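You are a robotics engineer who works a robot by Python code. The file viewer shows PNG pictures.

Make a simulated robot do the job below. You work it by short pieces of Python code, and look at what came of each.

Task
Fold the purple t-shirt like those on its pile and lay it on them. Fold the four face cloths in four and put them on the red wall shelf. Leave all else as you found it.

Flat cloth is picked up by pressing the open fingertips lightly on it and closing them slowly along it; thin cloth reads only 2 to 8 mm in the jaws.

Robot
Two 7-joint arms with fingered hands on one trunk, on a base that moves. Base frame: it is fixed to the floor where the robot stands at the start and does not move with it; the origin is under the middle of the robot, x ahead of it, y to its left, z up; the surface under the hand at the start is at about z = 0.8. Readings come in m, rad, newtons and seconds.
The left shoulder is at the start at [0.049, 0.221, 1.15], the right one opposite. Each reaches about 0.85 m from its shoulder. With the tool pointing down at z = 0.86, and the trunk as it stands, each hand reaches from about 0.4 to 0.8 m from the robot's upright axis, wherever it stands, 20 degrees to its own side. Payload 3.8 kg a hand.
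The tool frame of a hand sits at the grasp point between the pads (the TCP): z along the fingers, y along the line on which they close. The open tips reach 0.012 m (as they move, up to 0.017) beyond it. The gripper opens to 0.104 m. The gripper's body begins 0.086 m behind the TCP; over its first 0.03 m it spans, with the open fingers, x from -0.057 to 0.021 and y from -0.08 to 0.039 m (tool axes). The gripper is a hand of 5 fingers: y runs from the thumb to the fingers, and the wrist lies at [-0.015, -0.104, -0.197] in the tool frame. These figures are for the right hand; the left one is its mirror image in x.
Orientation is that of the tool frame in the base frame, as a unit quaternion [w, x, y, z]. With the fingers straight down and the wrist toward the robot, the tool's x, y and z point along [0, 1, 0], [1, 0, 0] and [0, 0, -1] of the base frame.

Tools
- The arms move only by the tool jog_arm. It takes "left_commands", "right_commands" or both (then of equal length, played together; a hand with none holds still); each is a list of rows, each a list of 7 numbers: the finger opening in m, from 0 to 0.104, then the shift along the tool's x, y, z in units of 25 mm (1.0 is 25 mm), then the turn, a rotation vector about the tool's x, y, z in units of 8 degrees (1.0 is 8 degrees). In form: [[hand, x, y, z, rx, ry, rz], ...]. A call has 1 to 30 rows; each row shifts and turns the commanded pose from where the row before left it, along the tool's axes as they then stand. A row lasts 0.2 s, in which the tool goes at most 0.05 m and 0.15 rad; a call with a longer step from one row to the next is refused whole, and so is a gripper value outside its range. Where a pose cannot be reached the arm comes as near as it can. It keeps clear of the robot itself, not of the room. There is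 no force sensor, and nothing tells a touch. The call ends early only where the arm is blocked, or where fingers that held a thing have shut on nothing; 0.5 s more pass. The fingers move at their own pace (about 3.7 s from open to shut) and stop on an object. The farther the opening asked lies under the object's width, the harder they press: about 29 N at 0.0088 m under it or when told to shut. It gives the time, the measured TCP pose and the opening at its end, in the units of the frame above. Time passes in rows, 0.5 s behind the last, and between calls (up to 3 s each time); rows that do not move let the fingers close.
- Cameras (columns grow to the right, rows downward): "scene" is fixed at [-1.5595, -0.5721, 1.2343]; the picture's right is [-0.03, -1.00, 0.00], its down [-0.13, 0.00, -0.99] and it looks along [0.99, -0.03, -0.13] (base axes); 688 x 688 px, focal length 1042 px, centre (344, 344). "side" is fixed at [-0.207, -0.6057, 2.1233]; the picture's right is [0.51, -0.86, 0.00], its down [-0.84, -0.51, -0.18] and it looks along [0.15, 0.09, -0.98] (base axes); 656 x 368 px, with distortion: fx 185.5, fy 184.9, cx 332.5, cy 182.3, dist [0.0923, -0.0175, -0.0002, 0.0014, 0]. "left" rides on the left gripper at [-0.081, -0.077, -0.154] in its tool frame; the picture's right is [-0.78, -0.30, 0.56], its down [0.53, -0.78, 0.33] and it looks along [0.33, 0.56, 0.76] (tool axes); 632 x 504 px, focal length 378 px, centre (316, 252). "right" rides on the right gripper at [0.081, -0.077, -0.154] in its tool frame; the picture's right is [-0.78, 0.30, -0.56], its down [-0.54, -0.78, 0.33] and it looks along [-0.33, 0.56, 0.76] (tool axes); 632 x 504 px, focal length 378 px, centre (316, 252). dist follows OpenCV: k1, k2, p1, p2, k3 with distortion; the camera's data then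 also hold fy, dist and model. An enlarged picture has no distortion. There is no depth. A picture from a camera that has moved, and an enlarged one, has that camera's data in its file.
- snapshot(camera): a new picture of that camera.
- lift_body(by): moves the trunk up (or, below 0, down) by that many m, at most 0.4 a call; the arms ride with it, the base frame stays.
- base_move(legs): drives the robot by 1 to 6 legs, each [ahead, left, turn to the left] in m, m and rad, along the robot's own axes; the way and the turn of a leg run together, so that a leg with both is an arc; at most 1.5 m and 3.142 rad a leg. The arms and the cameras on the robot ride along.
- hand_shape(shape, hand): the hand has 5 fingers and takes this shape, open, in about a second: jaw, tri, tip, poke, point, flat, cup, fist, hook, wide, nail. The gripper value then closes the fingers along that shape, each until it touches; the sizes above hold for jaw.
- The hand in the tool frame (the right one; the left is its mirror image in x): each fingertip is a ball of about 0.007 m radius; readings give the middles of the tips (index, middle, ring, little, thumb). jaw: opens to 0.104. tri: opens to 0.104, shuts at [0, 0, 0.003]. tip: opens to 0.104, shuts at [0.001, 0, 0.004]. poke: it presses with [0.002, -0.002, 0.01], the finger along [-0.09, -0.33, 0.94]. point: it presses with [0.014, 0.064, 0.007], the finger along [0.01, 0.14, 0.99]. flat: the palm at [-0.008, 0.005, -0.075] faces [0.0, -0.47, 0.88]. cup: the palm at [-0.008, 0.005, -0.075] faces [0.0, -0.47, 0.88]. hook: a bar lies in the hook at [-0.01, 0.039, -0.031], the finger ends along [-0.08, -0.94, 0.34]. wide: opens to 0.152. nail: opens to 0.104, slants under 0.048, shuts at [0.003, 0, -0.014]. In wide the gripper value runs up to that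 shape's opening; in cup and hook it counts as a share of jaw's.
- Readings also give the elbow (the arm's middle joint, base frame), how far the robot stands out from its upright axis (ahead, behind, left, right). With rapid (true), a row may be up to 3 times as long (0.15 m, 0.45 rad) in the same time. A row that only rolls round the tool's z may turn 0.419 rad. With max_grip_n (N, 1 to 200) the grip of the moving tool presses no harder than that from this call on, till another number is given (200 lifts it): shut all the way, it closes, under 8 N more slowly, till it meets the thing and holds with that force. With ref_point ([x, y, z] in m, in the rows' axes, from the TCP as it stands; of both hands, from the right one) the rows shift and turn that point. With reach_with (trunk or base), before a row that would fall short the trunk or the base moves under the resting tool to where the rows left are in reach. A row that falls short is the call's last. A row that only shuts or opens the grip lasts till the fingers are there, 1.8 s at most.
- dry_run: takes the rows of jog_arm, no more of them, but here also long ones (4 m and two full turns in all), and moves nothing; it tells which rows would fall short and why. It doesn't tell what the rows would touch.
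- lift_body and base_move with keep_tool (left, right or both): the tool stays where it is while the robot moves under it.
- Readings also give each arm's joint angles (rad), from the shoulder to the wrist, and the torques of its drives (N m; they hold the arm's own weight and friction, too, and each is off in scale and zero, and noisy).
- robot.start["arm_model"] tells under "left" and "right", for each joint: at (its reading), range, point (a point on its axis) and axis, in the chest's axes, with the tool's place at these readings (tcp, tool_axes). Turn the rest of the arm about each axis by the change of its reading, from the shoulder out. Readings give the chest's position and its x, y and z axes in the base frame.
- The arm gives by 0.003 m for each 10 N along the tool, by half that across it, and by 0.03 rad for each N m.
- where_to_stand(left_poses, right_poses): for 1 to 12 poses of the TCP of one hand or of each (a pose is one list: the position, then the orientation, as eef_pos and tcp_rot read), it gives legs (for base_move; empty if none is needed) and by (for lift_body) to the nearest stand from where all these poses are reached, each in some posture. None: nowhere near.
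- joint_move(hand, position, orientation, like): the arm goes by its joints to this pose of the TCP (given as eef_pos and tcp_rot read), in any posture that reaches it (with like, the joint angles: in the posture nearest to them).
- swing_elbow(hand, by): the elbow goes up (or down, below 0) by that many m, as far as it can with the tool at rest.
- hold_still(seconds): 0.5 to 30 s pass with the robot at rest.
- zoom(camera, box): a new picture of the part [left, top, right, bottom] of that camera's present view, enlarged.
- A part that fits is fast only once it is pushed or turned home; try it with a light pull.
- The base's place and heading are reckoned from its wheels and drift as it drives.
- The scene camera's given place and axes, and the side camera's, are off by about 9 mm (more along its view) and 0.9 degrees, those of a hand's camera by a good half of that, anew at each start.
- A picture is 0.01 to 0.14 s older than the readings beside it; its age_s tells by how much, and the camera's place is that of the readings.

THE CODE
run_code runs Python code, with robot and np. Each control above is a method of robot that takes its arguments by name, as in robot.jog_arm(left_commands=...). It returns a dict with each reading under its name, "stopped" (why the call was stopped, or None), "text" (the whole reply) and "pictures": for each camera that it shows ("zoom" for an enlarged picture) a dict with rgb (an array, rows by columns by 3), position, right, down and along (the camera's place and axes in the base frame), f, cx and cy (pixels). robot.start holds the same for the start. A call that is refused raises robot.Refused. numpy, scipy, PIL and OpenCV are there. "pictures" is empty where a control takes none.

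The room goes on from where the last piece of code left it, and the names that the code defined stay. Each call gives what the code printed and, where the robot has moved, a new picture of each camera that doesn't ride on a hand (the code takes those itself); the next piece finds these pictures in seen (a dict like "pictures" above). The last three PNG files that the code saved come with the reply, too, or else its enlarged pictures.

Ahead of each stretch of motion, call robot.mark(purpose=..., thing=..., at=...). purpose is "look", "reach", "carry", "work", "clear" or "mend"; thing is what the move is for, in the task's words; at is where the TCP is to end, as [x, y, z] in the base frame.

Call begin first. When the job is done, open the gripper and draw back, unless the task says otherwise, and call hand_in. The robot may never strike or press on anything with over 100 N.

Request:
begin()

```text
The code runs in /workdir/runs/start0.
time: 0.0
left_eef_pos: [0.5, -0.0116, 0.9379]
left_tcp_rot: [0.001, 0.709, 0.705, -0.003]
left_width: 0.1038
left_shape: jaw
left_fingertips: [[-0.0062, 0.0572, 0.0027], [0.0112, 0.0591, 0.004], [0.0275, 0.06, 0.0], [0.0431, 0.0572, -0.0194], [0.0006, -0.0585, 0.0021]]
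left_joint angles: [1.278, 0.398, -1.185, 1.906, 0.613, -1.702, 1.232]
left_joint torques: [13.73, -0.95, 7.52, 2.29, -0.73, 0.31, -0.05]
left_elbow: [0.3078, 0.309, 1.0441]
right_eef_pos: [0.3926, -0.4156, 0.8892]
right_tcp_rot: [-0.004, 0.706, 0.708, 0.001]
right_width: 0.1038
right_shape: jaw
right_fingertips: [[0.0062, 0.0575, 0.0028], [-0.0113, 0.0595, 0.0042], [-0.0278, 0.059, -0.0008], [-0.0434, 0.0571, -0.0192], [0.0005, -0.0596, 0.0022]]
right_joint angles: [0.236, 2.241, -0.707, 2.239, 1.075, -0.194, 1.005]
right_joint torques: [5.62, 10.47, 5.68, -2.95, -0.11, 0.45, -0.05]
right_elbow: [0.0561, -0.462, 1.3179]
trunk travel left (down, up): [-0.228, 0.228]
robot x, y, heading: [0.0004, -0.0035, 0.001]
stands out: [0.57, 0.32, 0.37, 0.53]
chest position: [0.01, -0.0001, 1.1555]
chest axes: [[0.9905, 0.0, -0.1373], [0.0, 1.0, 0.0001], [0.1373, -0.0001, 0.9905]]
at 0 s; pictures: scene, side
```

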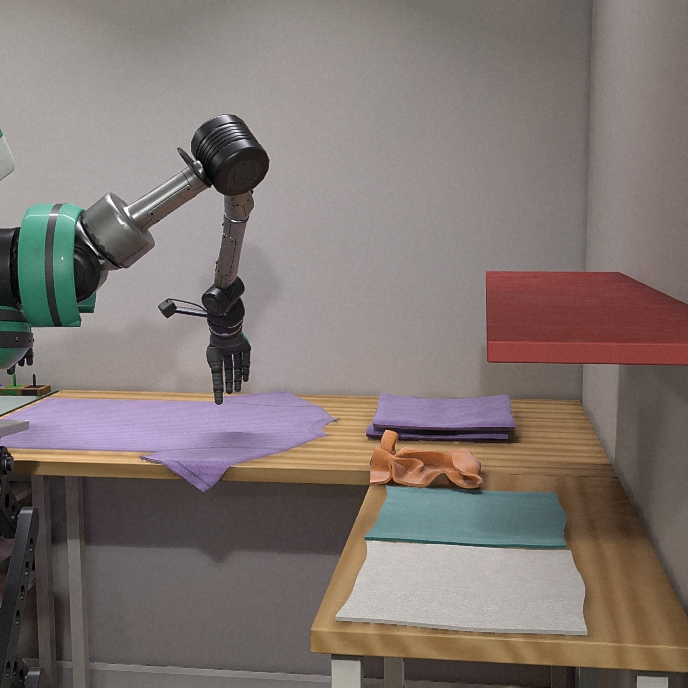

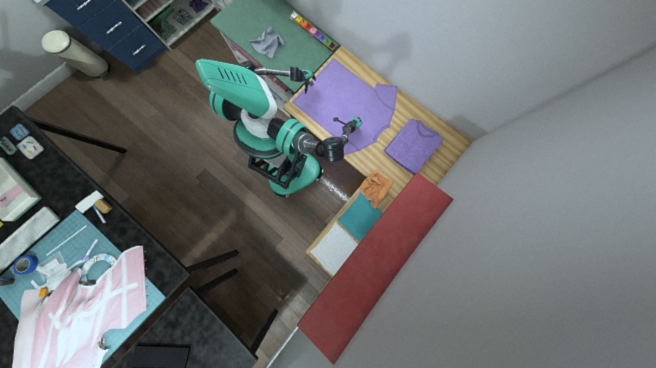

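```python
import numpy as np, json
from PIL import Image
print(robot.start.keys())
for k,v in robot.start.items():
    if k not in ('pictures','text'): print(k, v)
for c,p in robot.start['pictures'].items():
    print(c,{k:v for k,v in p.items() if k!='rgb'})
r=robot.zoom(camera='side',box=[270,30,450,210])
print(r['text'])
print({k:v for k,v in r['pictures']['zoom'].items() if k!='rgb'}, r['pictures']['zoom']['rgb'].shape)
Image.fromarray(r['pictures']['zoom']['rgb']).save('z1.png')
r2=robot.zoom(camera='side',box=[290,140,470,320])
Image.fromarray(r2['pictures']['zoom']['rgb']).save('z2.png')
r3=robot.zoom(camera='side',box=[200,0,360,130])
Image.fromarray(r3['pictures']['zoom']['rgb']).save('z3.png')
```

```text
dict_keys(['stopped', 'text', 'time', 'left_eef_pos', 'left_tcp_rot', 'left_width', 'left_shape', 'left_fingertips', 'left_joint angles', 'left_joint torques', 'left_elbow', 'right_eef_pos', 'right_tcp_rot', 'right_width', 'right_shape', 'right_fingertips', 'right_joint angles', 'right_joint torques', 'right_elbow', 'trunk travel left (down, up)', 'robot x, y, heading', 'stands out', 'chest position', 'chest axes', 'pictures', 'arm_model'])
stopped None
time 0.0
left_eef_pos [0.5, -0.0116, 0.9379]
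left_tcp_rot [0.001, 0.709, 0.705, -0.003]
left_width 0.1038
left_shape jaw
left_fingertips [[-0.0062, 0.0572, 0.0027], [0.0112, 0.0591, 0.004], [0.0275, 0.06, 0.0], [0.0431, 0.0572, -0.0194], [0.0006, -0.0585, 0.0021]]
left_joint angles [1.278, 0.398, -1.185, 1.906, 0.613, -1.702, 1.232]
left_joint torques [13.73, -0.95, 7.52, 2.29, -0.73, 0.31, -0.05]
left_elbow [0.3078, 0.309, 1.0441]
right_eef_pos [0.3926, -0.4156, 0.8892]
right_tcp_rot [-0.004, 0.706, 0.708, 0.001]
right_width 0.1038
right_shape jaw
right_fingertips [[0.0062, 0.0575, 0.0028], [-0.0113, 0.0595, 0.0042], [-0.0278, 0.059, -0.0008], [-0.0434, 0.0571, -0.0192], [0.0005, -0.0596, 0.0022]]
right_joint angles [0.236, 2.241, -0.707, 2.239, 1.075, -0.194, 1.005]
right_joint torques [5.62, 10.47, 5.68, -2.95, -0.11, 0.45, -0.05]
right_elbow [0.0561, -0.462, 1.3179]
trunk travel left (down, up) [-0.228, 0.228]
robot x, y, heading [0.0004, -0.0035, 0.001]
stands out [0.57, 0.32, 0.37, 0.53]
chest position [0.01, -0.0001, 1.1555]
chest axes [[0.9905, 0.0, -0.1373], [0.0, 1.0, 0.0001], [0.1373, -0.0001, 0.9905]]
arm_model {'left': {'at': [1.27741, 0.39759, -1.18578, 1.90642, 0.61313, -1.70239, 1.23133], 'range': [[-1.15192, 2.96706], [-0.40143, 2.56563], [-2.56563, 2.56563], [0.03491, 2.51327], [-2.86234, 2.86234], [-2.00713, 2.00713], [-3.00197, 3.00197]], 'point': [[0.0397, 0.1522, 0.0002], [0.0397, 0.2212, 0.0002], [0.1171, 0.2551, -0.0231], [0.3108, 0.309, -0.07], [0.3542, 0.2134, -0.0404], [0.3845, 0.0051, 0.0331], [0.4233, 0.0047, -0.0059]], 'axis': [[0.0, -1.0, 0.0001], [0.289, 0.0001, 0.9573], [-0.8826, -0.3872, 0.2665], [-0.1285, -0.3464, -0.9292], [-0.1361, 0.9343, -0.3295], [-0.6704, -0.3317, -0.6637], [-0.7053, 0.0068, 0.7089]], 'slides': [False, False, False, False, False, False, False], 'tcp': [0.5149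, -0.0114, -0.148], 'tool_axes': [[0.0056, 1.0, -0.0039], [0.9906, -0.005, 0.1366], [0.1366, -0.0047, -0.9906]]}, 'right': {'at': [0.23492, 2.24048, -0.70756, 2.23908, 1.07565, -0.19443, 1.00531], 'range': [[-1.15192, 2.96706], [-0.40143, 2.56563], [-2.56563, 2.56563], [0.03491, 2.51327], [-2.86234, 2.86234], [-2.00713, 2.00713], [-3.00197, 3.00197]], 'point': [[0.0397, -0.152, 0.0002], [0.0397, -0.221, 0.0003], [0.027, -0.2897, 0.0531], [0.0228, -0.4619, 0.1671], [0.1153, -0.4697, 0.1098], [0.2854, -0.432, -0.0294], [0.3241, -0.4316, -0.0685]], 'axis': [[0.0, -1.0, 0.0001], [-0.9725, 0.0, -0.233], [-0.1447, -0.784, 0.6037], [0.4933, 0.4717, 0.7308], [0.7629, 0.1691, -0.6241], [0.6022, -0.5373, 0.5905], [0.703, 0.0063, -0.7112]], 'slides': [False, False, False, False, False, False, False], 'tcp': [0.4152, -0.4155, -0.2108], 'tool_axes': [[-0.0032, 1.0, 0.0058], [0.9911, 0.0024, 0.1335], [0.1334, 0.0061, -0.991]]}}
scene {'position': array([-1.5595, -0.5721,  1.2343]), 'right': array([-0.0317, -0.9995,  0.    ]), 'down': array([-0.1299,  0.0041, -0.9915]), 'along': array([ 0.991 , -0.0314, -0.1299]), 'f': 1041.6, 'cx': 344.0, 'cy': 344.0, 'age_s': 0.047}
right {'position': array([ 0.3156, -0.3352,  1.045 ]), 'right': array([ 0.3   , -0.7784,  0.5513]), 'down': array([-0.7767, -0.5349, -0.3325]), 'along': array([ 0.5537, -0.3286, -0.7651]), 'f': 377.8, 'cx': 316.0, 'cy': 252.0, 'age_s': 0.035}
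left {'position': array([ 0.4227, -0.0917,  1.0923]), 'right': array([-0.3004, -0.7775, -0.5525]), 'down': array([-0.7744,  0.5369, -0.3346]), 'along': array([ 0.5568,  0.3274, -0.7633]), 'f': 377.8, 'cx': 316.0, 'cy': 252.0, 'age_s': 0.028}
side {'position': array([-0.207 , -0.6057,  2.1233]), 'right': array([ 0.5142, -0.8577,  0.    ]), 'down': array([-0.8437, -0.5059, -0.1795]), 'along': array([ 0.154 ,  0.0923, -0.9838]), 'f': 185.5, 'cx': 332.5, 'cy': 182.3, 'fy': 184.9, 'dist': array([ 0.0923, -0.0175, -0.0002,  0.0014,  0.    ]), 'model': 'radial', 'age_s': 0.11}
2.16 times; it has an f, cx and cy of its own
{'position': array([-0.207 , -0.6057,  2.1233]), 'right': array([ 0.5142, -0.8577,  0.    ]), 'down': array([-0.8437, -0.5059, -0.1795]), 'along': array([ 0.154 ,  0.0923, -0.9838]), 'f': 400.2, 'cx': 272.3, 'cy': 313.2, 'age_s': 0.11} (373, 656, 3)
at 0 s; pictures: z1.png, z2.png, z3.png
```

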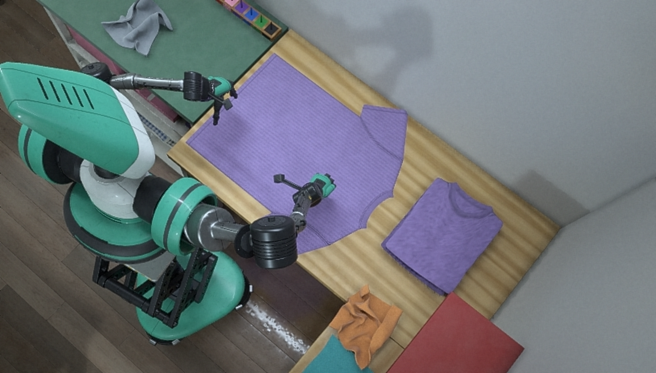

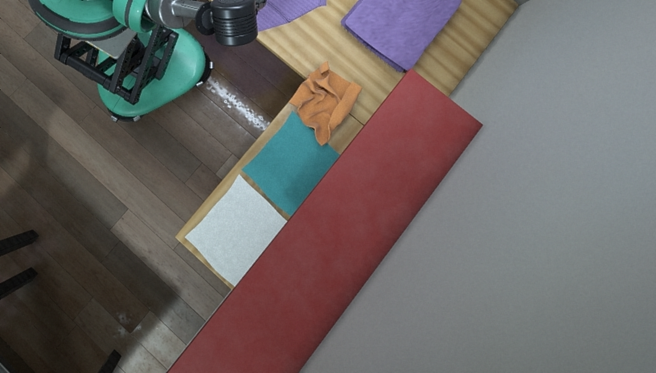

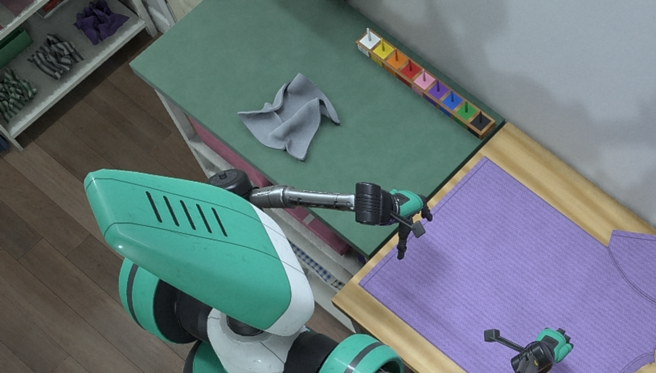

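```python
import cv2
def cam_of(p): return {k:v for k,v in p.items() if k!='rgb'}
def ray(p,u,v):
    fx=p['f']; fy=p.get('fy',fx)
    if 'dist' in p:
        K=np.array([[fx,0,p['cx']],[0,fy,p['cy']],[0,0,1]])
        xy=cv2.undistortPoints(np.array([[[u,v]]],float),K,np.array(p['dist'],float))[0,0]
    else: xy=np.array([(u-p['cx'])/fx,(v-p['cy'])/fy])
    return np.array(p['right'])*xy[0]+np.array(p['down'])*xy[1]+np.array(p['along'])
def bp(p,u,v,z):
    d=ray(p,u,v); o=np.array(p['position']); return o+d*(z-o[2])/d[2]
def proj(p,P):
    P=np.asarray(P,float); d=P-np.array(p['position'])
    x=d@np.array(p['right']); y=d@np.array(p['down']); z=d@np.array(p['along'])
    x=x/z;y=y/z
    if 'dist' in p:
        k1,k2,p1,p2,k3=p['dist']; r2=x*x+y*y; k=1+k1*r2+k2*r2*r2+k3*r2**3
        x,y=x*k+2*p1*x*y+p2*(r2+2*x*x), y*k+p1*(r2+2*y*y)+2*p2*x*y
    return np.stack([p['f']*x+p['cx'],p.get('fy',p['f'])*y+p['cy']],-1)
def tri(obs):
    A=np.zeros((3,3));b=np.zeros(3)
    for p,u,v in obs:
        d=ray(p,u,v);d/=np.linalg.norm(d);M=np.eye(3)-np.outer(d,d);A+=M;b+=M@np.array(p['position'])
    P=np.linalg.solve(A,b)
    return P,[np.round(proj(p,P)-[u,v],1) for p,u,v in obs]
def zoom(cam,box,name=None):
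    p=robot.zoom(camera=cam,box=[int(b) for b in box])['pictures']['zoom']
    if name: Image.fromarray(p['rgb']).save(name)
    return p
def ortho(p,x0,x1,y0,y1,z,res=0.001,name=None,grid=0.05):
    # picture: up = +x, left = +y
    xs=np.arange(x1,x0,-res); ys=np.arange(y1,y0,-res)
    X,Y=np.meshgrid(xs,ys,indexing='ij')
    P=np.stack([X,Y,np.full_like(X,z)],-1)
    uv=proj(p,P).astype(np.float32)
    beh=((P-np.array(p['position']))@np.array(p['along']))<0.01
    uv[beh]=-10
    im=cv2.remap(p['rgb'],uv[...,0],uv[...,1],cv2.INTER_CUBIC).copy()
    if grid:
        ov=im.copy()
        for gx in np.arange(np.ceil(x0/grid)*grid,x1,grid):
            r=int(round((x1-gx)/res)); cv2.line(ov,(0,r),(ov.shape[1],r),(255,255,0),1)
        for gy in np.arange(np.ceil(y0/grid)*grid,y1,grid):
            c=int(round((y1-gy)/res)); cv2.line(ov,(c,0),(c,ov.shape[0]),(255,255,0),1)
        im=cv2.addWeighted(im,0.75,ov,0.25,0)
        for gx in np.arange(np.ceil(x0/grid)*grid,x1,grid):
            r=int(round((x1-gx)/res)); cv2.putText(im,'%.2f'%gx,(2,r-2),0,0.38,(255,255,0),1)
        for gy in np.arange(np.ceil(y0/grid)*grid,y1,grid):
            c=int(round((y1-gy)/res)); cv2.putText(im,'%.2f'%gy,(c-16,11),0,0.36,(255,255,0),1)
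    if name: Image.fromarray(im).save(name)
    return im
zp=zoom('side',[375,110,455,180],'z1.png')
zs=zoom('scene',[350,380,530,500],'z2.png')
zt=zoom('side',[285,50,405,165],'z3.png')
```

```text
at 0 s; pictures: z1.png, z2.png, z3.png
```

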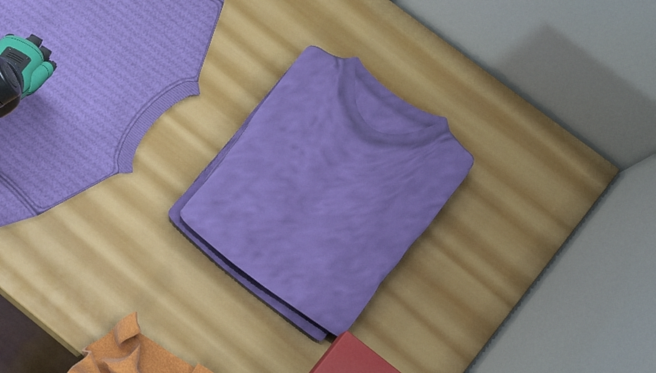

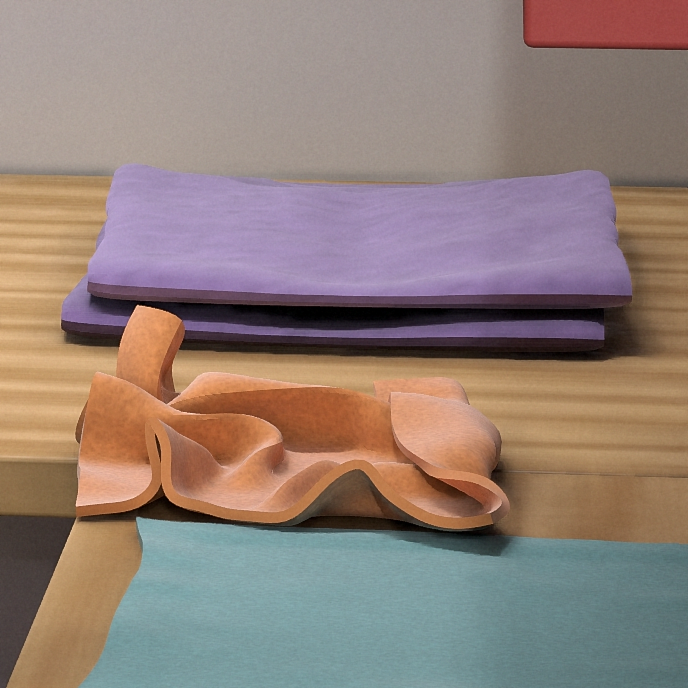

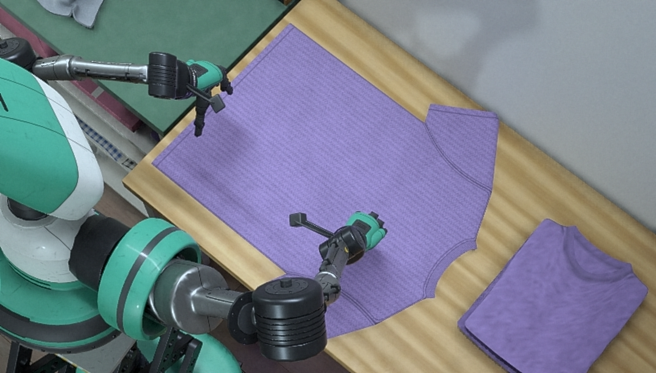

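```python
L=robot.snapshot(camera='left')['pictures']['left']; R=robot.snapshot(camera='right')['pictures']['right']
Image.fromarray(np.hstack([L['rgb'],R['rgb']])).save('h.png')
zt2=zoom('side',[270,40,480,200])
ortho(zt2,0.1,1.0,-1.3,0.2,0.8,res=0.00125,name='o1.png')
zs2=zoom('scene',[0,330,340,520],'z2.png')
```

```text
at 0 s; pictures: h.png, o1.png, z2.png
```

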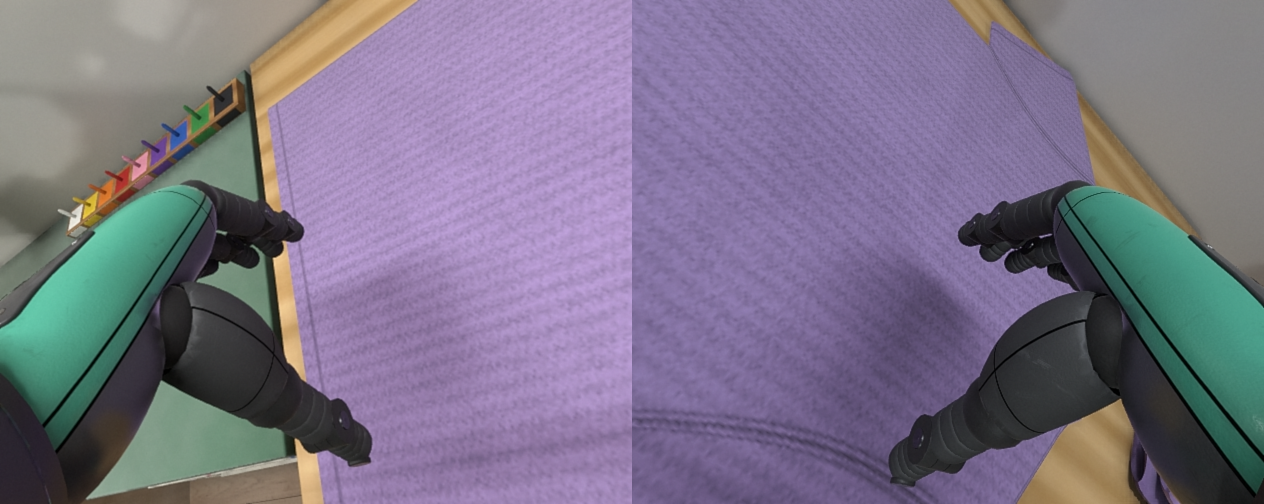

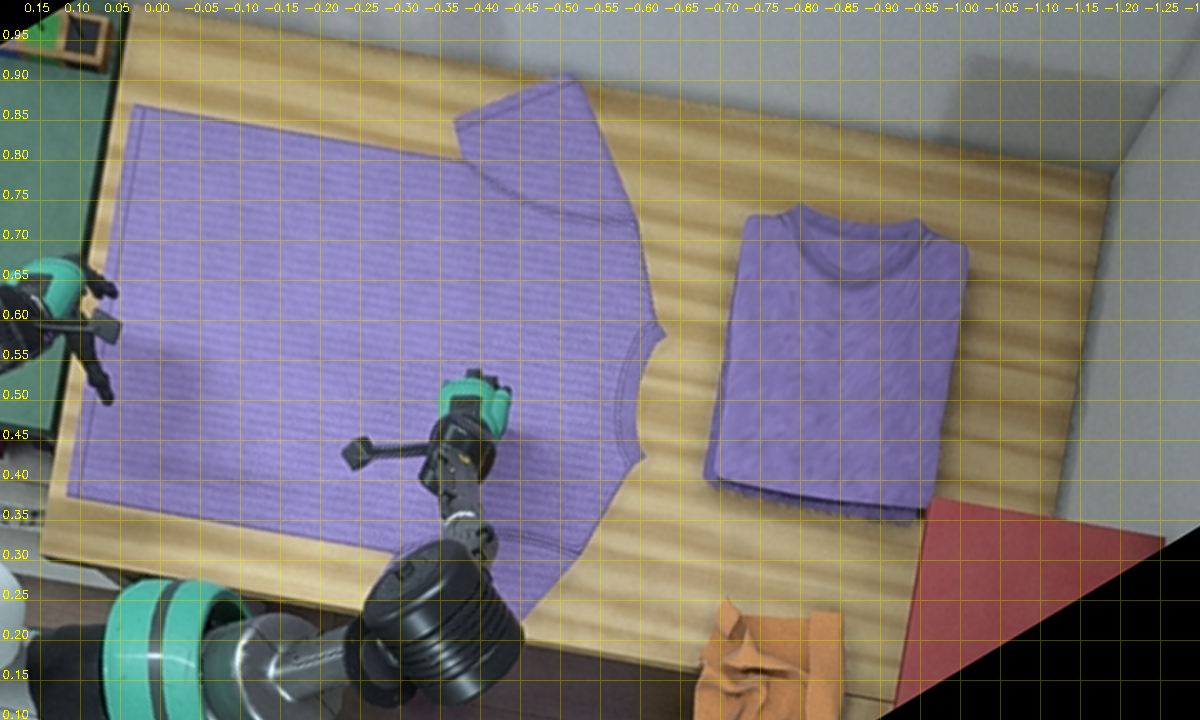

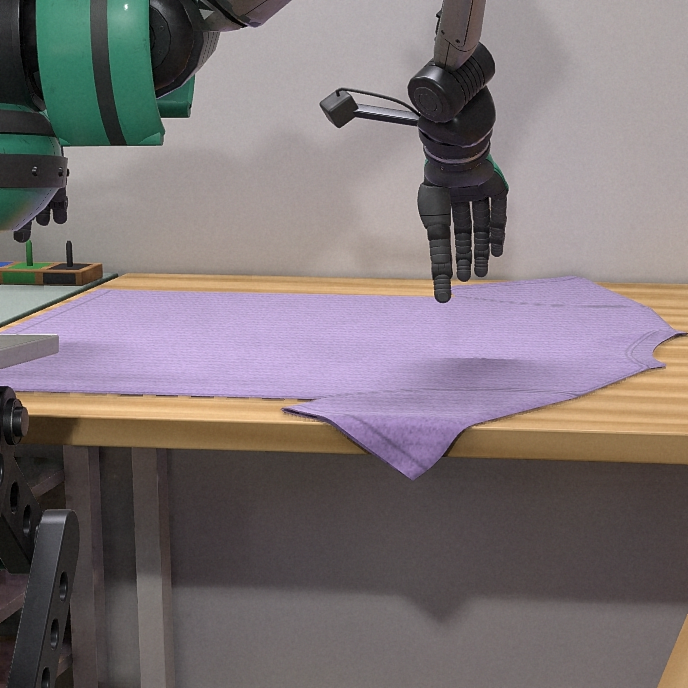

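```python
zg=zoom('side',[235,15,300,70],'z1.png')
zw=zoom('side',[295,160,405,285],'z2.png')
za=zoom('side',[60,0,300,130],'z3.png')
```

```text
at 0 s; pictures: z1.png, z2.png, z3.png
```

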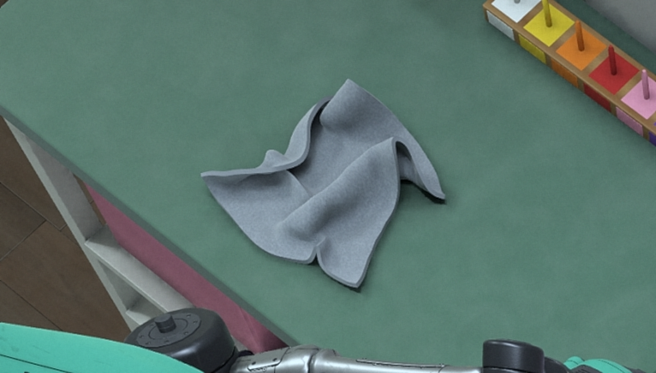

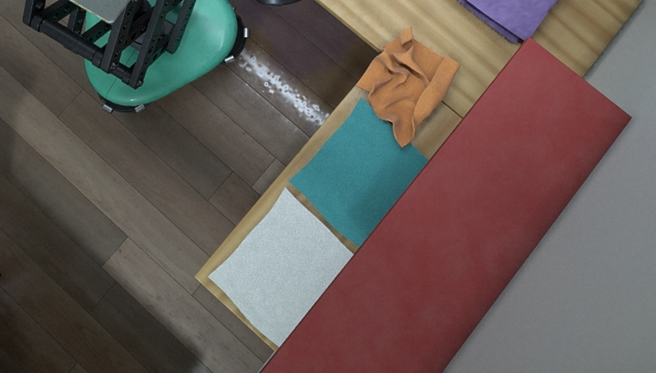

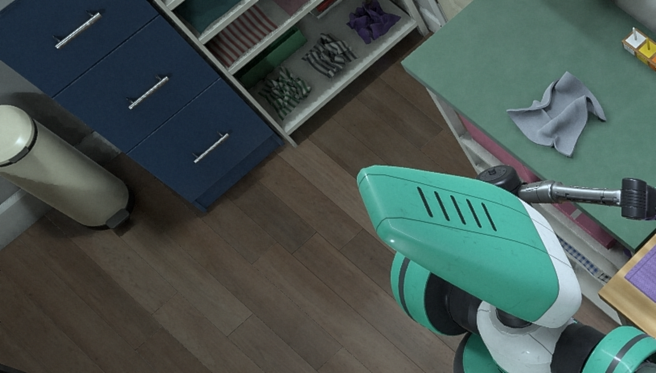

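```python
z_=zoom('scene',[300,380,688,688],'z1.png')
z_=zoom('side',[0,100,320,368],'z2.png')
z_=zoom('side',[240,150,480,368],'z3.png')
```

```text
at 0 s; pictures: z1.png, z2.png, z3.png
```

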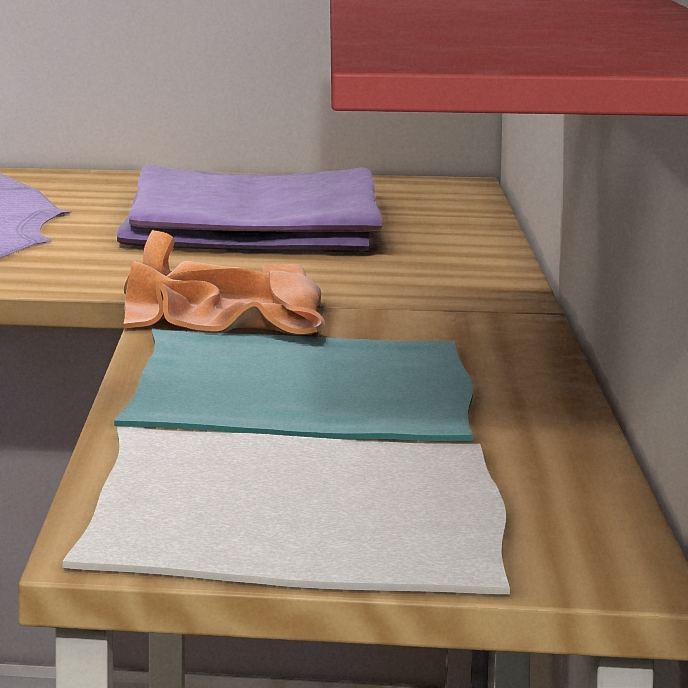

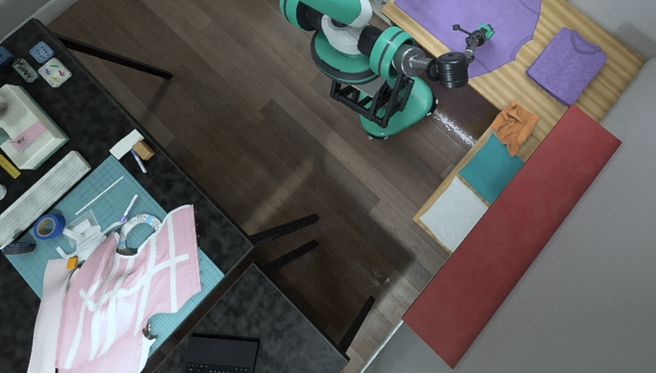

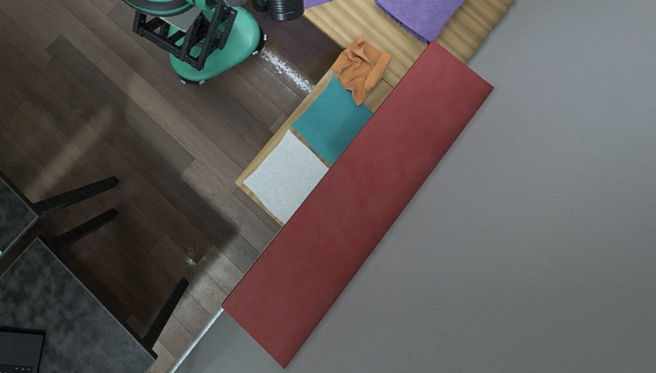

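```python
Z={}
Z['sA']=zoom('scene',[135,375,350,500],'z1.png')
Z['sB']=zoom('scene',[0,330,120,450],'z2.png')
Z['sC']=zoom('scene',[470,250,688,400],'z3.png')
```

```text
at 0 s; pictures: z1.png, z2.png, z3.png
```

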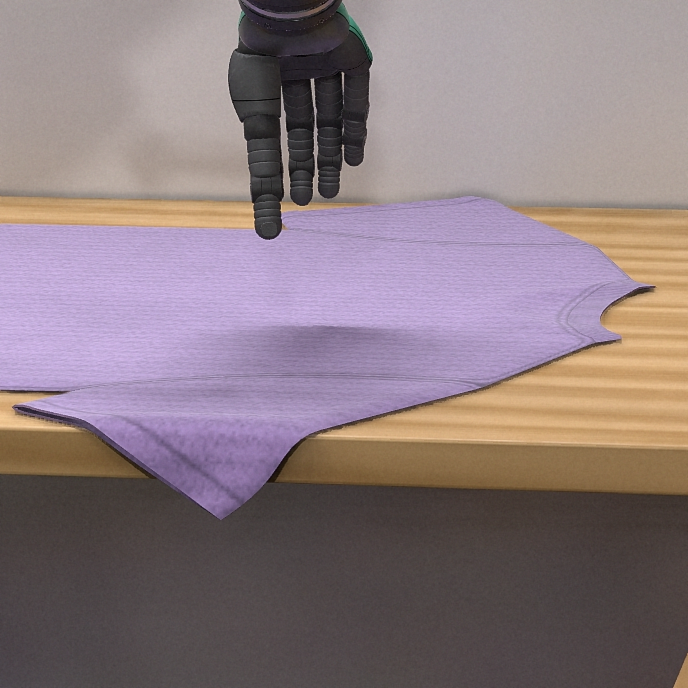

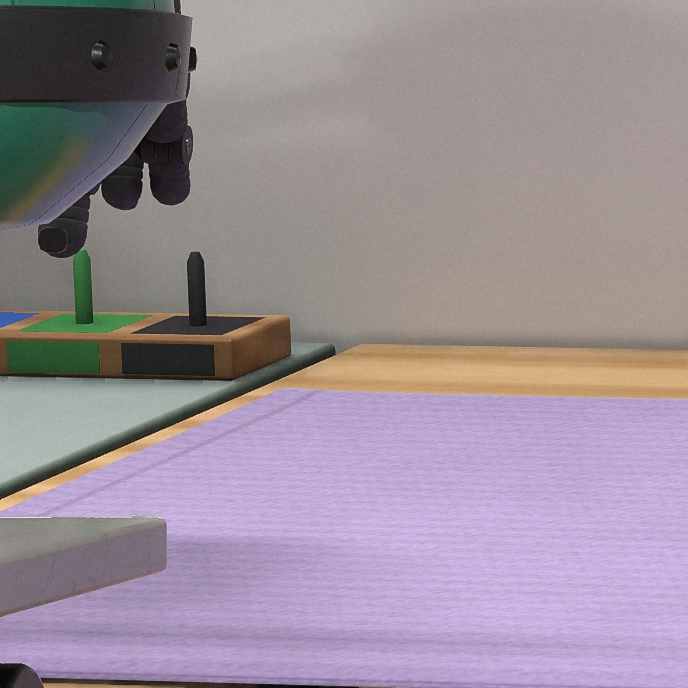

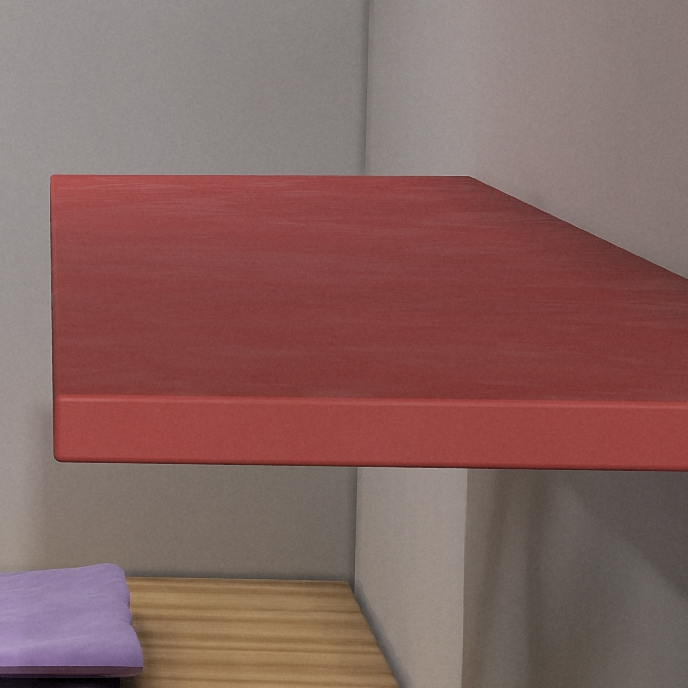

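```python
Z['dA']=zoom('side',[330,75,440,165],'z1.png')
Z['dB']=zoom('side',[275,40,365,110],'z2.png')
Z['dC']=zoom('side',[290,200,380,290],'z3.png')
```

```text
at 0 s; pictures: z1.png, z2.png, z3.png
```

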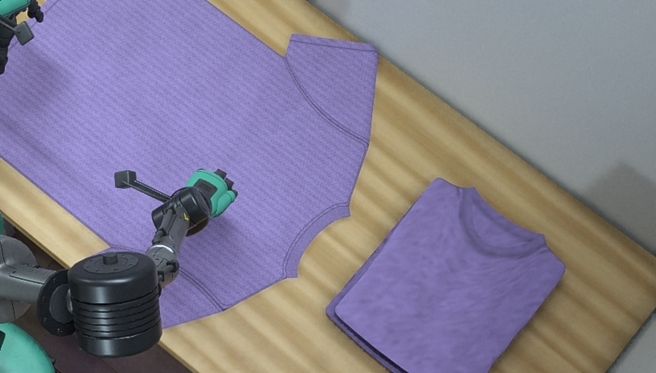

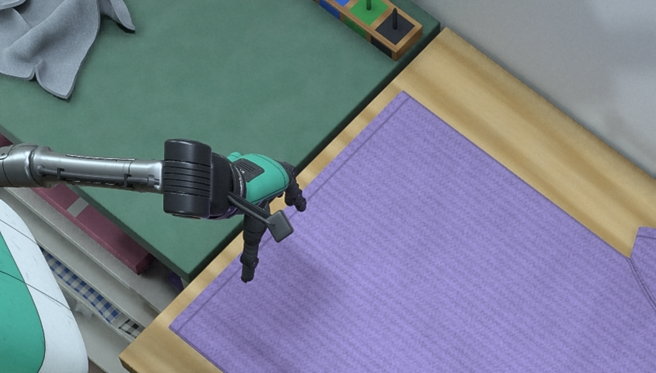

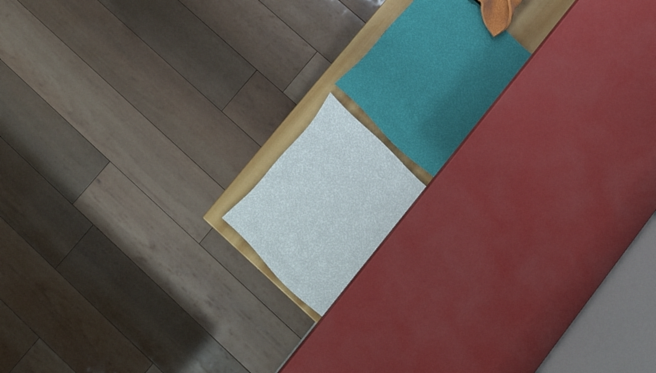

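```python
Z['sD']=zoom('scene',[300,480,600,688],'z1.png')
Z['dD']=zoom('side',[400,120,490,215],'z2.png')
Z['dE']=zoom('side',[280,300,370,368],'z3.png')
```

```text
at 0 s; pictures: z1.png, z2.png, z3.png
```

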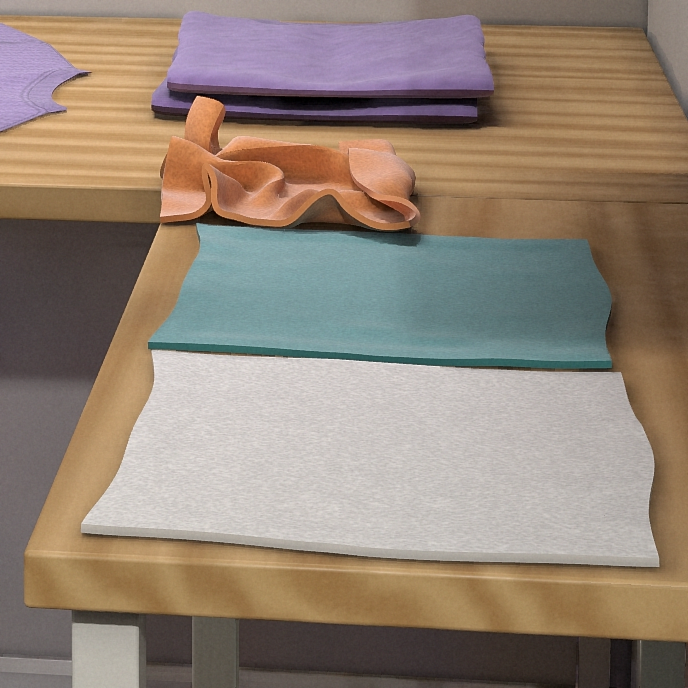

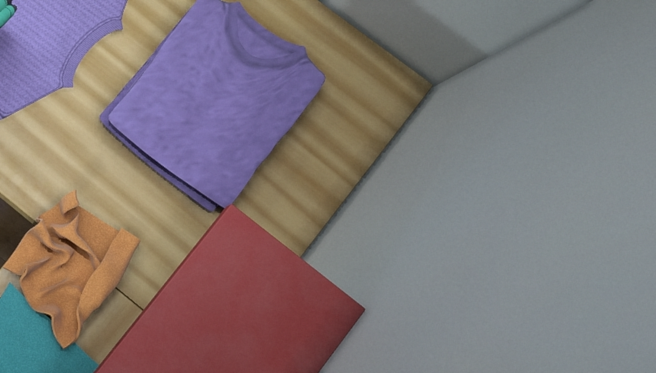

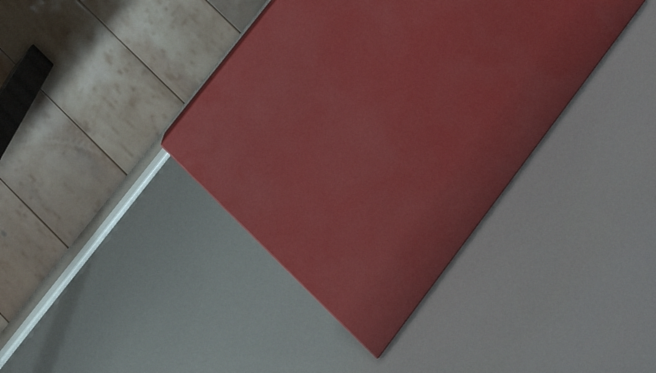

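```python
from scipy.spatial.transform import Rotation as Rot
from scipy.optimize import least_squares
def qR(q): return Rot.from_quat([q[1],q[2],q[3],q[0]]).as_matrix()
S=robot.start
def tipw(r,h,i): return np.array(r[h+'_eef_pos'])+qR(r[h+'_tcp_rot'])@np.array(r[h+'_fingertips'][i])
Z['L']=L;Z['R']=R
camn=lambda k:{'s':'scene','d':'side','L':'left','R':'right'}[k[0]]
obs={
'tabFL':([('sB',359,345),('dB',445,27),('L',250,64)],0),
'hemF':([('sB',279,389),('dB',403,91),('L',269,108)],0.003),
'colF':([('sA',655,286),('dA',349,215)],0.003),
'colN':([('sA',620,338),('dA',296,277)],0.003),
'slvFl':([('sA',282,212),('dA',291,35),('R',360,22)],0.003),
'slvFu':([('sA',483,196),('dA',375,45),('R',438,73)],None),
'tabFR':([('sC',348,582),('dD',431,85)],0),
'shFL':([('sC',51,176),('dD',232,204)],'sh'),
'shFR':([('sC',470,177),('dD',365,309)],'sh'),
'shNL':([('sC',55,397),('dE',163,146)],'sh'),
'wing':([('sD',24,553),('dC',204,218)],0),
'whNL':([('sD',82,524),('dC',222,218)],0.005),
'whFL':([('sD',154,351),('dC',331,93)],0.005),
'teNL':([('sD',149,342),('dC',335,85)],0.005),
'pin':([('sB',195,252),('dB',395,9),('L',208,88)],None),
}
known=[(tipw(S,'right',4),'sA',267,226),(tipw(S,'right',1),'sA',301,193),(tipw(S,'right',2),'sA',328,186),(tipw(S,'right',3),'sA',353,155),
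(tipw(S,'left',4),'dB',247,276),(tipw(S,'left',4),'sB',62,238),(tipw(S,'left',0),'dB',301,204),(tipw(S,'left',0),'sB',171,187),(tipw(S,'left',1),'sB',122,190)]
cams=['scene','side','left','right']
def corr(p,c):
    q=dict(p); M=np.stack([p['right'],p['down'],p['along']],1)
    M2=M@Rot.from_rotvec(c[3:]).as_matrix()
    q['position']=np.array(p['position'])+M@c[:3]; q['right'],q['down'],q['along']=M2.T
    return q
names=list(obs)
P0=np.array([tri([(Z[k],u,v) for k,u,v in obs[n][0]])[0] for n in names])
def res(x,verb=False):
    C={c:x[6*i:6*i+6] for i,c in enumerate(cams)}; zt,zs=x[24:26]; P=x[26:].reshape(-1,3); r=[]
    for c in cams:
        s=1 if c in('scene','side') else 0.6
        r+=list(C[c][:3]/(0.007*s))+list(C[c][3:]/(0.011*s))
    for n,p in zip(names,P):
        for k,u,v in obs[n][0]:
            e=proj(corr(Z[k],C[camn(k)]),p)-[u,v]; r+=list(e/(2.0 if k[0] in 'sd' else 1.5))
            if verb: print(n,k,e.round(1),end='; ')
        h=obs[n][1]
        if h=='sh': r.append((p[2]-zs)/0.001)
        elif h is not None: r.append((p[2]-zt-h)/0.002)
        if verb: print(p.round(3))
    for p,k,u,v in known:
        e=proj(corr(Z[k],C[camn(k)]),p)-[u,v]
        d=np.linalg.norm(p-Z[k]['position']); r+=list(e/(0.004*Z[k]['f']/d))
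        if verb: print('known',k,e.round(1),(e*d/Z[k]['f']).round(4))
    return np.array(r)
x0=np.r_[np.zeros(24),0.8,1.15,P0.ravel()]
sol=least_squares(res,x0); res(sol.x,True); print(sol.x[:24].reshape(4,6).round(4),sol.x[24:26],sol.cost)
CC={c:sol.x[6*i:6*i+6] for i,c in enumerate(cams)}
LM=dict(zip(names,sol.x[26:].reshape(-1,3)))
```

```text
tabFL sB [-0.5 -0.5]; tabFL dB [ 0.8 -0.1]; tabFL L [1.  0.1]; [1.011 0.024 0.796]
hemF sB [2.3 0.4]; hemF dB [-3.1 -1.8]; hemF L [-1.6  2. ]; [0.881 0.026 0.8  ]
colF sA [-0.3 -0.2]; colF dA [0.7 0.6]; [ 0.589 -0.646  0.799]
colN sA [-0.2 -0.4]; colN dA [0.4 0.6]; [ 0.434 -0.619  0.799]
slvFl sA [-0.3  1.9]; slvFl dA [1.5 0.4]; slvFl R [ 0.1 -0.5]; [ 0.858 -0.383  0.801]
slvFu sA [-0.6  0.3]; slvFu dA [0.8 0.5]; slvFu R [ 0.5 -0. ]; [ 0.92  -0.528  0.802]
tabFR sC [-0.3 -0.7]; tabFR dD [0.4 0.8]; [ 0.791 -1.209  0.795]
shFL sC [ 0.2 -0.2]; shFL dD [-0.4 -0.3]; [ 0.238 -0.889  1.127]
shFR sC [ 0.1 -0.1]; shFR dD [-0.2 -0.2]; [ 0.198 -1.11   1.127]
shNL sC [0.  0.1]; shNL dE [-0.1 -0.1]; [-0.713 -0.723  1.127]
wing sD [ 0.1 -0.3]; wing dC [-0.6  0.1]; [-0.5   -0.576  0.796]
whNL sD [-0.3  0.2]; whNL dC [1.  0.3]; [-0.483 -0.603  0.802]
whFL sD [-0.2 -0.1]; whFL dC [0.3 0.3]; [-0.227 -0.653  0.801]
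teNL sD [0.1 0.2]; teNL dC [-0.  -0.2]; [-0.212 -0.651  0.802]
pin sB [-0.9  0.4]; pin dB [-0.5  0.9]; pin L [ 0.5 -2.2]; [0.952 0.077 0.846]
known sA [-0.1  2.9] [-0.0001  0.0017]
known sA [0.4 4.1] [0.0002 0.0025]
known sA [0.5 3. ] [0.0003 0.0018]
known sA [0.7 4.4] [0.0005 0.0027]
known dB [ 0.5 -3.3] [ 0.0008 -0.0046]
known sB [ -3.1 -15.6] [-0.0011 -0.0055]
known dB [-0.1  2. ] [-0.0001  0.003 ]
known sB [  0.2 -12. ] [ 0.0001 -0.0044]
known sB [  1.1 -11.4] [ 0.0004 -0.0042]
[[-0.0005 -0.0021  0.0046  0.0016  0.0076  0.0064]
 [ 0.0022  0.0033 -0.006   0.0018  0.0055  0.0038]
 [-0.0012  0.0005  0.     -0.0001 -0.0013  0.0033]
 [ 0.0031 -0.0029 -0.0026  0.0056  0.005   0.0017]] [0.7962851  1.12721084] 14.76600050425801
at 0 s; pictures: none, as the robot has not moved
```

```python
TH=np.radians(-10.0)
RT=Rot.from_euler('z',TH).as_matrix()   # table axes in base frame
def T2B(p): p=np.asarray(p,float); return p@RT.T
def B2T(p): p=np.asarray(p,float); return p@RT
def toT(p,cam):
    q=corr(p,CC[cam])
    for k in('position','right','down','along'): q[k]=B2T(q[k])
    return q
def zoomT(cam,box,name=None): return toT(zoom(cam,box,name),cam)
for n in LM: print(n,B2T(LM[n]).round(3))
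ZT=0.797
SIDE=toT(robot.start['pictures']['side'],'side'); SCENE=toT(robot.start['pictures']['scene'],'scene')
def sidemap(x0,x1,y0,y1,z=0.8,res=0.001,name=None,tile=0.35,grid=0.05,cam='side'):
    base=SIDE if cam=='side' else SCENE
    xs=np.arange(x1,x0,-res); ys=np.arange(y1,y0,-res)
    out=np.zeros((len(xs),len(ys),3),np.uint8)
    nx=int(np.ceil((x1-x0)/tile)); ny=int(np.ceil((y1-y0)/tile))
    H,W=base['rgb'].shape[:2]
    for ii in np.array_split(np.arange(len(xs)),nx):
        for jj in np.array_split(np.arange(len(ys)),ny):
            X,Y=np.meshgrid(xs[ii],ys[jj],indexing='ij'); P=np.stack([X,Y,np.full_like(X,z)],-1)
            uv=proj(base,P).reshape(-1,2); a=np.maximum(uv.min(0)-3,0); b=np.minimum(uv.max(0)+3,[W,H])
            if (b-a).min()<4: continue
            p=zoomT(cam,[a[0],a[1],b[0],b[1]]); uv=proj(p,P).astype(np.float32)
            out[ii[0]:ii[-1]+1,jj[0]:jj[-1]+1]=cv2.remap(p['rgb'],uv[...,0],uv[...,1],cv2.INTER_CUBIC)
    raw=out.copy()
    out=gridon(out,x0,x1,y0,y1,res,grid)
    if name: Image.fromarray(out).save(name)
    return raw
def gridon(im,x0,x1,y0,y1,res,grid):
    if not grid: return im
    ov=im.copy()
    for gx in np.arange(np.ceil(x0/grid)*grid,x1,grid):
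        r=int(round((x1-gx)/res)); cv2.line(ov,(0,r),(ov.shape[1],r),(255,255,0),1)
    for gy in np.arange(np.ceil(y0/grid)*grid,y1,grid):
        c=int(round((y1-gy)/res)); cv2.line(ov,(c,0),(c,ov.shape[0]),(255,255,0),1)
    im=cv2.addWeighted(im,0.78,ov,0.22,0)
    for gx in np.arange(np.ceil(x0/grid)*grid,x1,grid):
        r=int(round((x1-gx)/res)); cv2.putText(im,'%.2f'%gx,(2,r-2),0,0.38,(255,255,0),1)
    for gy in np.arange(np.ceil(y0/grid)*grid,y1,grid):
        c=int(round((y1-gy)/res)); cv2.putText(im,'%.2f'%gy,(c-16,11),0,0.36,(255,255,0),1)
    return im
m0=sidemap(0.15,1.05,-1.1,0.3,res=0.00125,name='o1.png')
m1=sidemap(-0.5,0.5,-1.1,-0.5,res=0.00125,name='o2.png')
m2=sidemap(0.25,1.1,0.1,1.3,res=0.00125,name='o3.png')
```

```text
tabFL [0.991 0.199 0.796]
hemF [0.863 0.179 0.8  ]
colF [ 0.692 -0.534  0.799]
colN [ 0.535 -0.535  0.799]
slvFl [ 0.912 -0.228  0.801]
slvFu [ 0.998 -0.361  0.802]
tabFR [ 0.989 -1.054  0.795]
shFL [ 0.388 -0.835  1.127]
shFR [ 0.388 -1.058  1.127]
shNL [-0.577 -0.835  1.127]
wing [-0.392 -0.654  0.796]
whNL [-0.371 -0.678  0.802]
whFL [-0.11  -0.683  0.801]
teNL [-0.095 -0.678  0.802]
pin [0.924 0.241 0.846]
at 0 s; pictures: o1.png, o2.png, o3.png
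```

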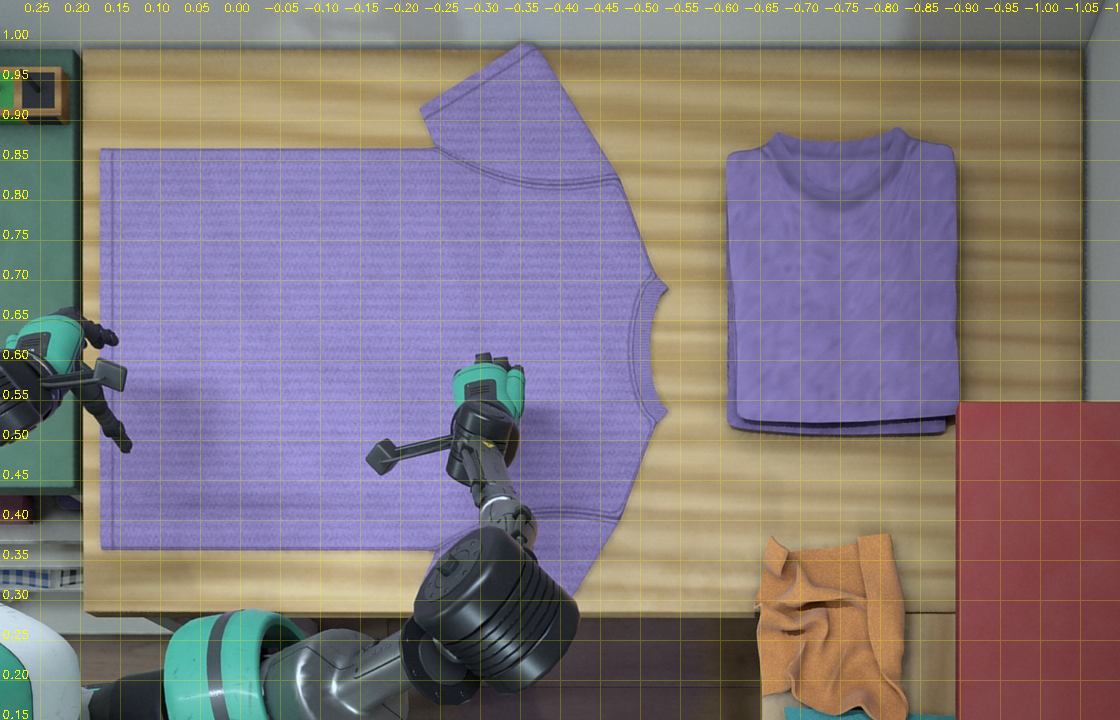

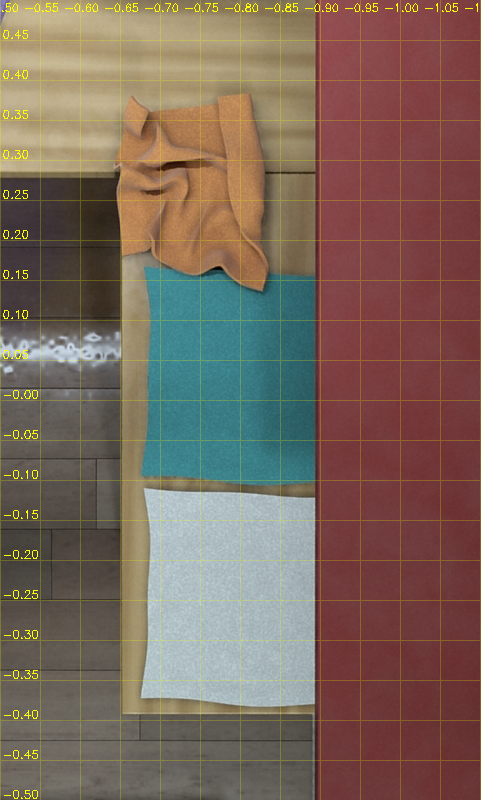

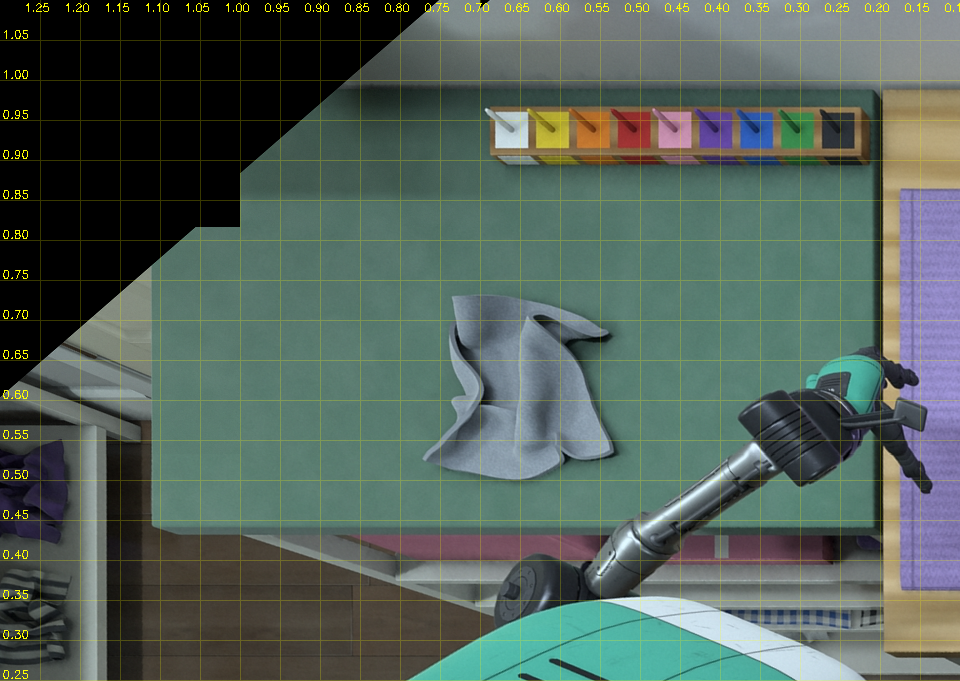

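```python
_=sidemap(-0.6,0.6,-0.8,0.6,z=0.1,res=0.002,name='o1.png',tile=0.7,grid=0.1)
z_=zoom('scene',[0,380,320,688],'z1.png')
def toolR(yaw=0,pitch=0,roll=0):
    # table frame. yaw: heading of the thumb->fingers line; pitch>0 leans the fingers ahead; roll>0 leans them to the left
    R0=np.array([[0,1,0],[1,0,0],[0,0,-1.]]).T
    return Rot.from_euler('z',yaw,degrees=True).as_matrix()@Rot.from_euler('x',roll,degrees=True).as_matrix()@Rot.from_euler('y',-pitch,degrees=True).as_matrix()@R0
def Rq(Rm):
    q=Rot.from_matrix(Rm).as_quat(); return [q[3],q[0],q[1],q[2]]
def poseB(p,Rm): return [float(a) for a in list(T2B(p))+Rq(RT@Rm)]
for pit in (0,15):
  for name,lp,rp in [('far',[[0.855,0.155,0.81],[0.75,0.155,0.92],[0.65,0.155,0.82]],[[0.93,-0.31,0.81],[0.75,-0.31,0.99],[0.57,-0.31,0.82]]),
                   ('near',[[0.37,0.155,0.81],[0.47,0.155,0.92],[0.58,0.155,0.82]],[[0.31,-0.31,0.81],[0.47,-0.31,0.97],[0.64,-0.31,0.82]])]:
    r=robot.where_to_stand(left_poses=[poseB(p,toolR(0,pit)) for p in lp],right_poses=[poseB(p,toolR(0,pit)) for p in rp])
    print(name,pit,r['text'])
```

```text
far 0 legs: [[0.15, -0.3, 0.0], [0.0, 0.0, -0.262]]
by: -0.1
near 0 legs: [[0.0, 0.075, 0.0]]
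by: 0.0
far 15 legs: None
by: None
near 15 legs: [[0.0, 0.075, 0.0]]
by: 0.0
at 0 s; pictures: scene, side, o1.png, z1.png
```

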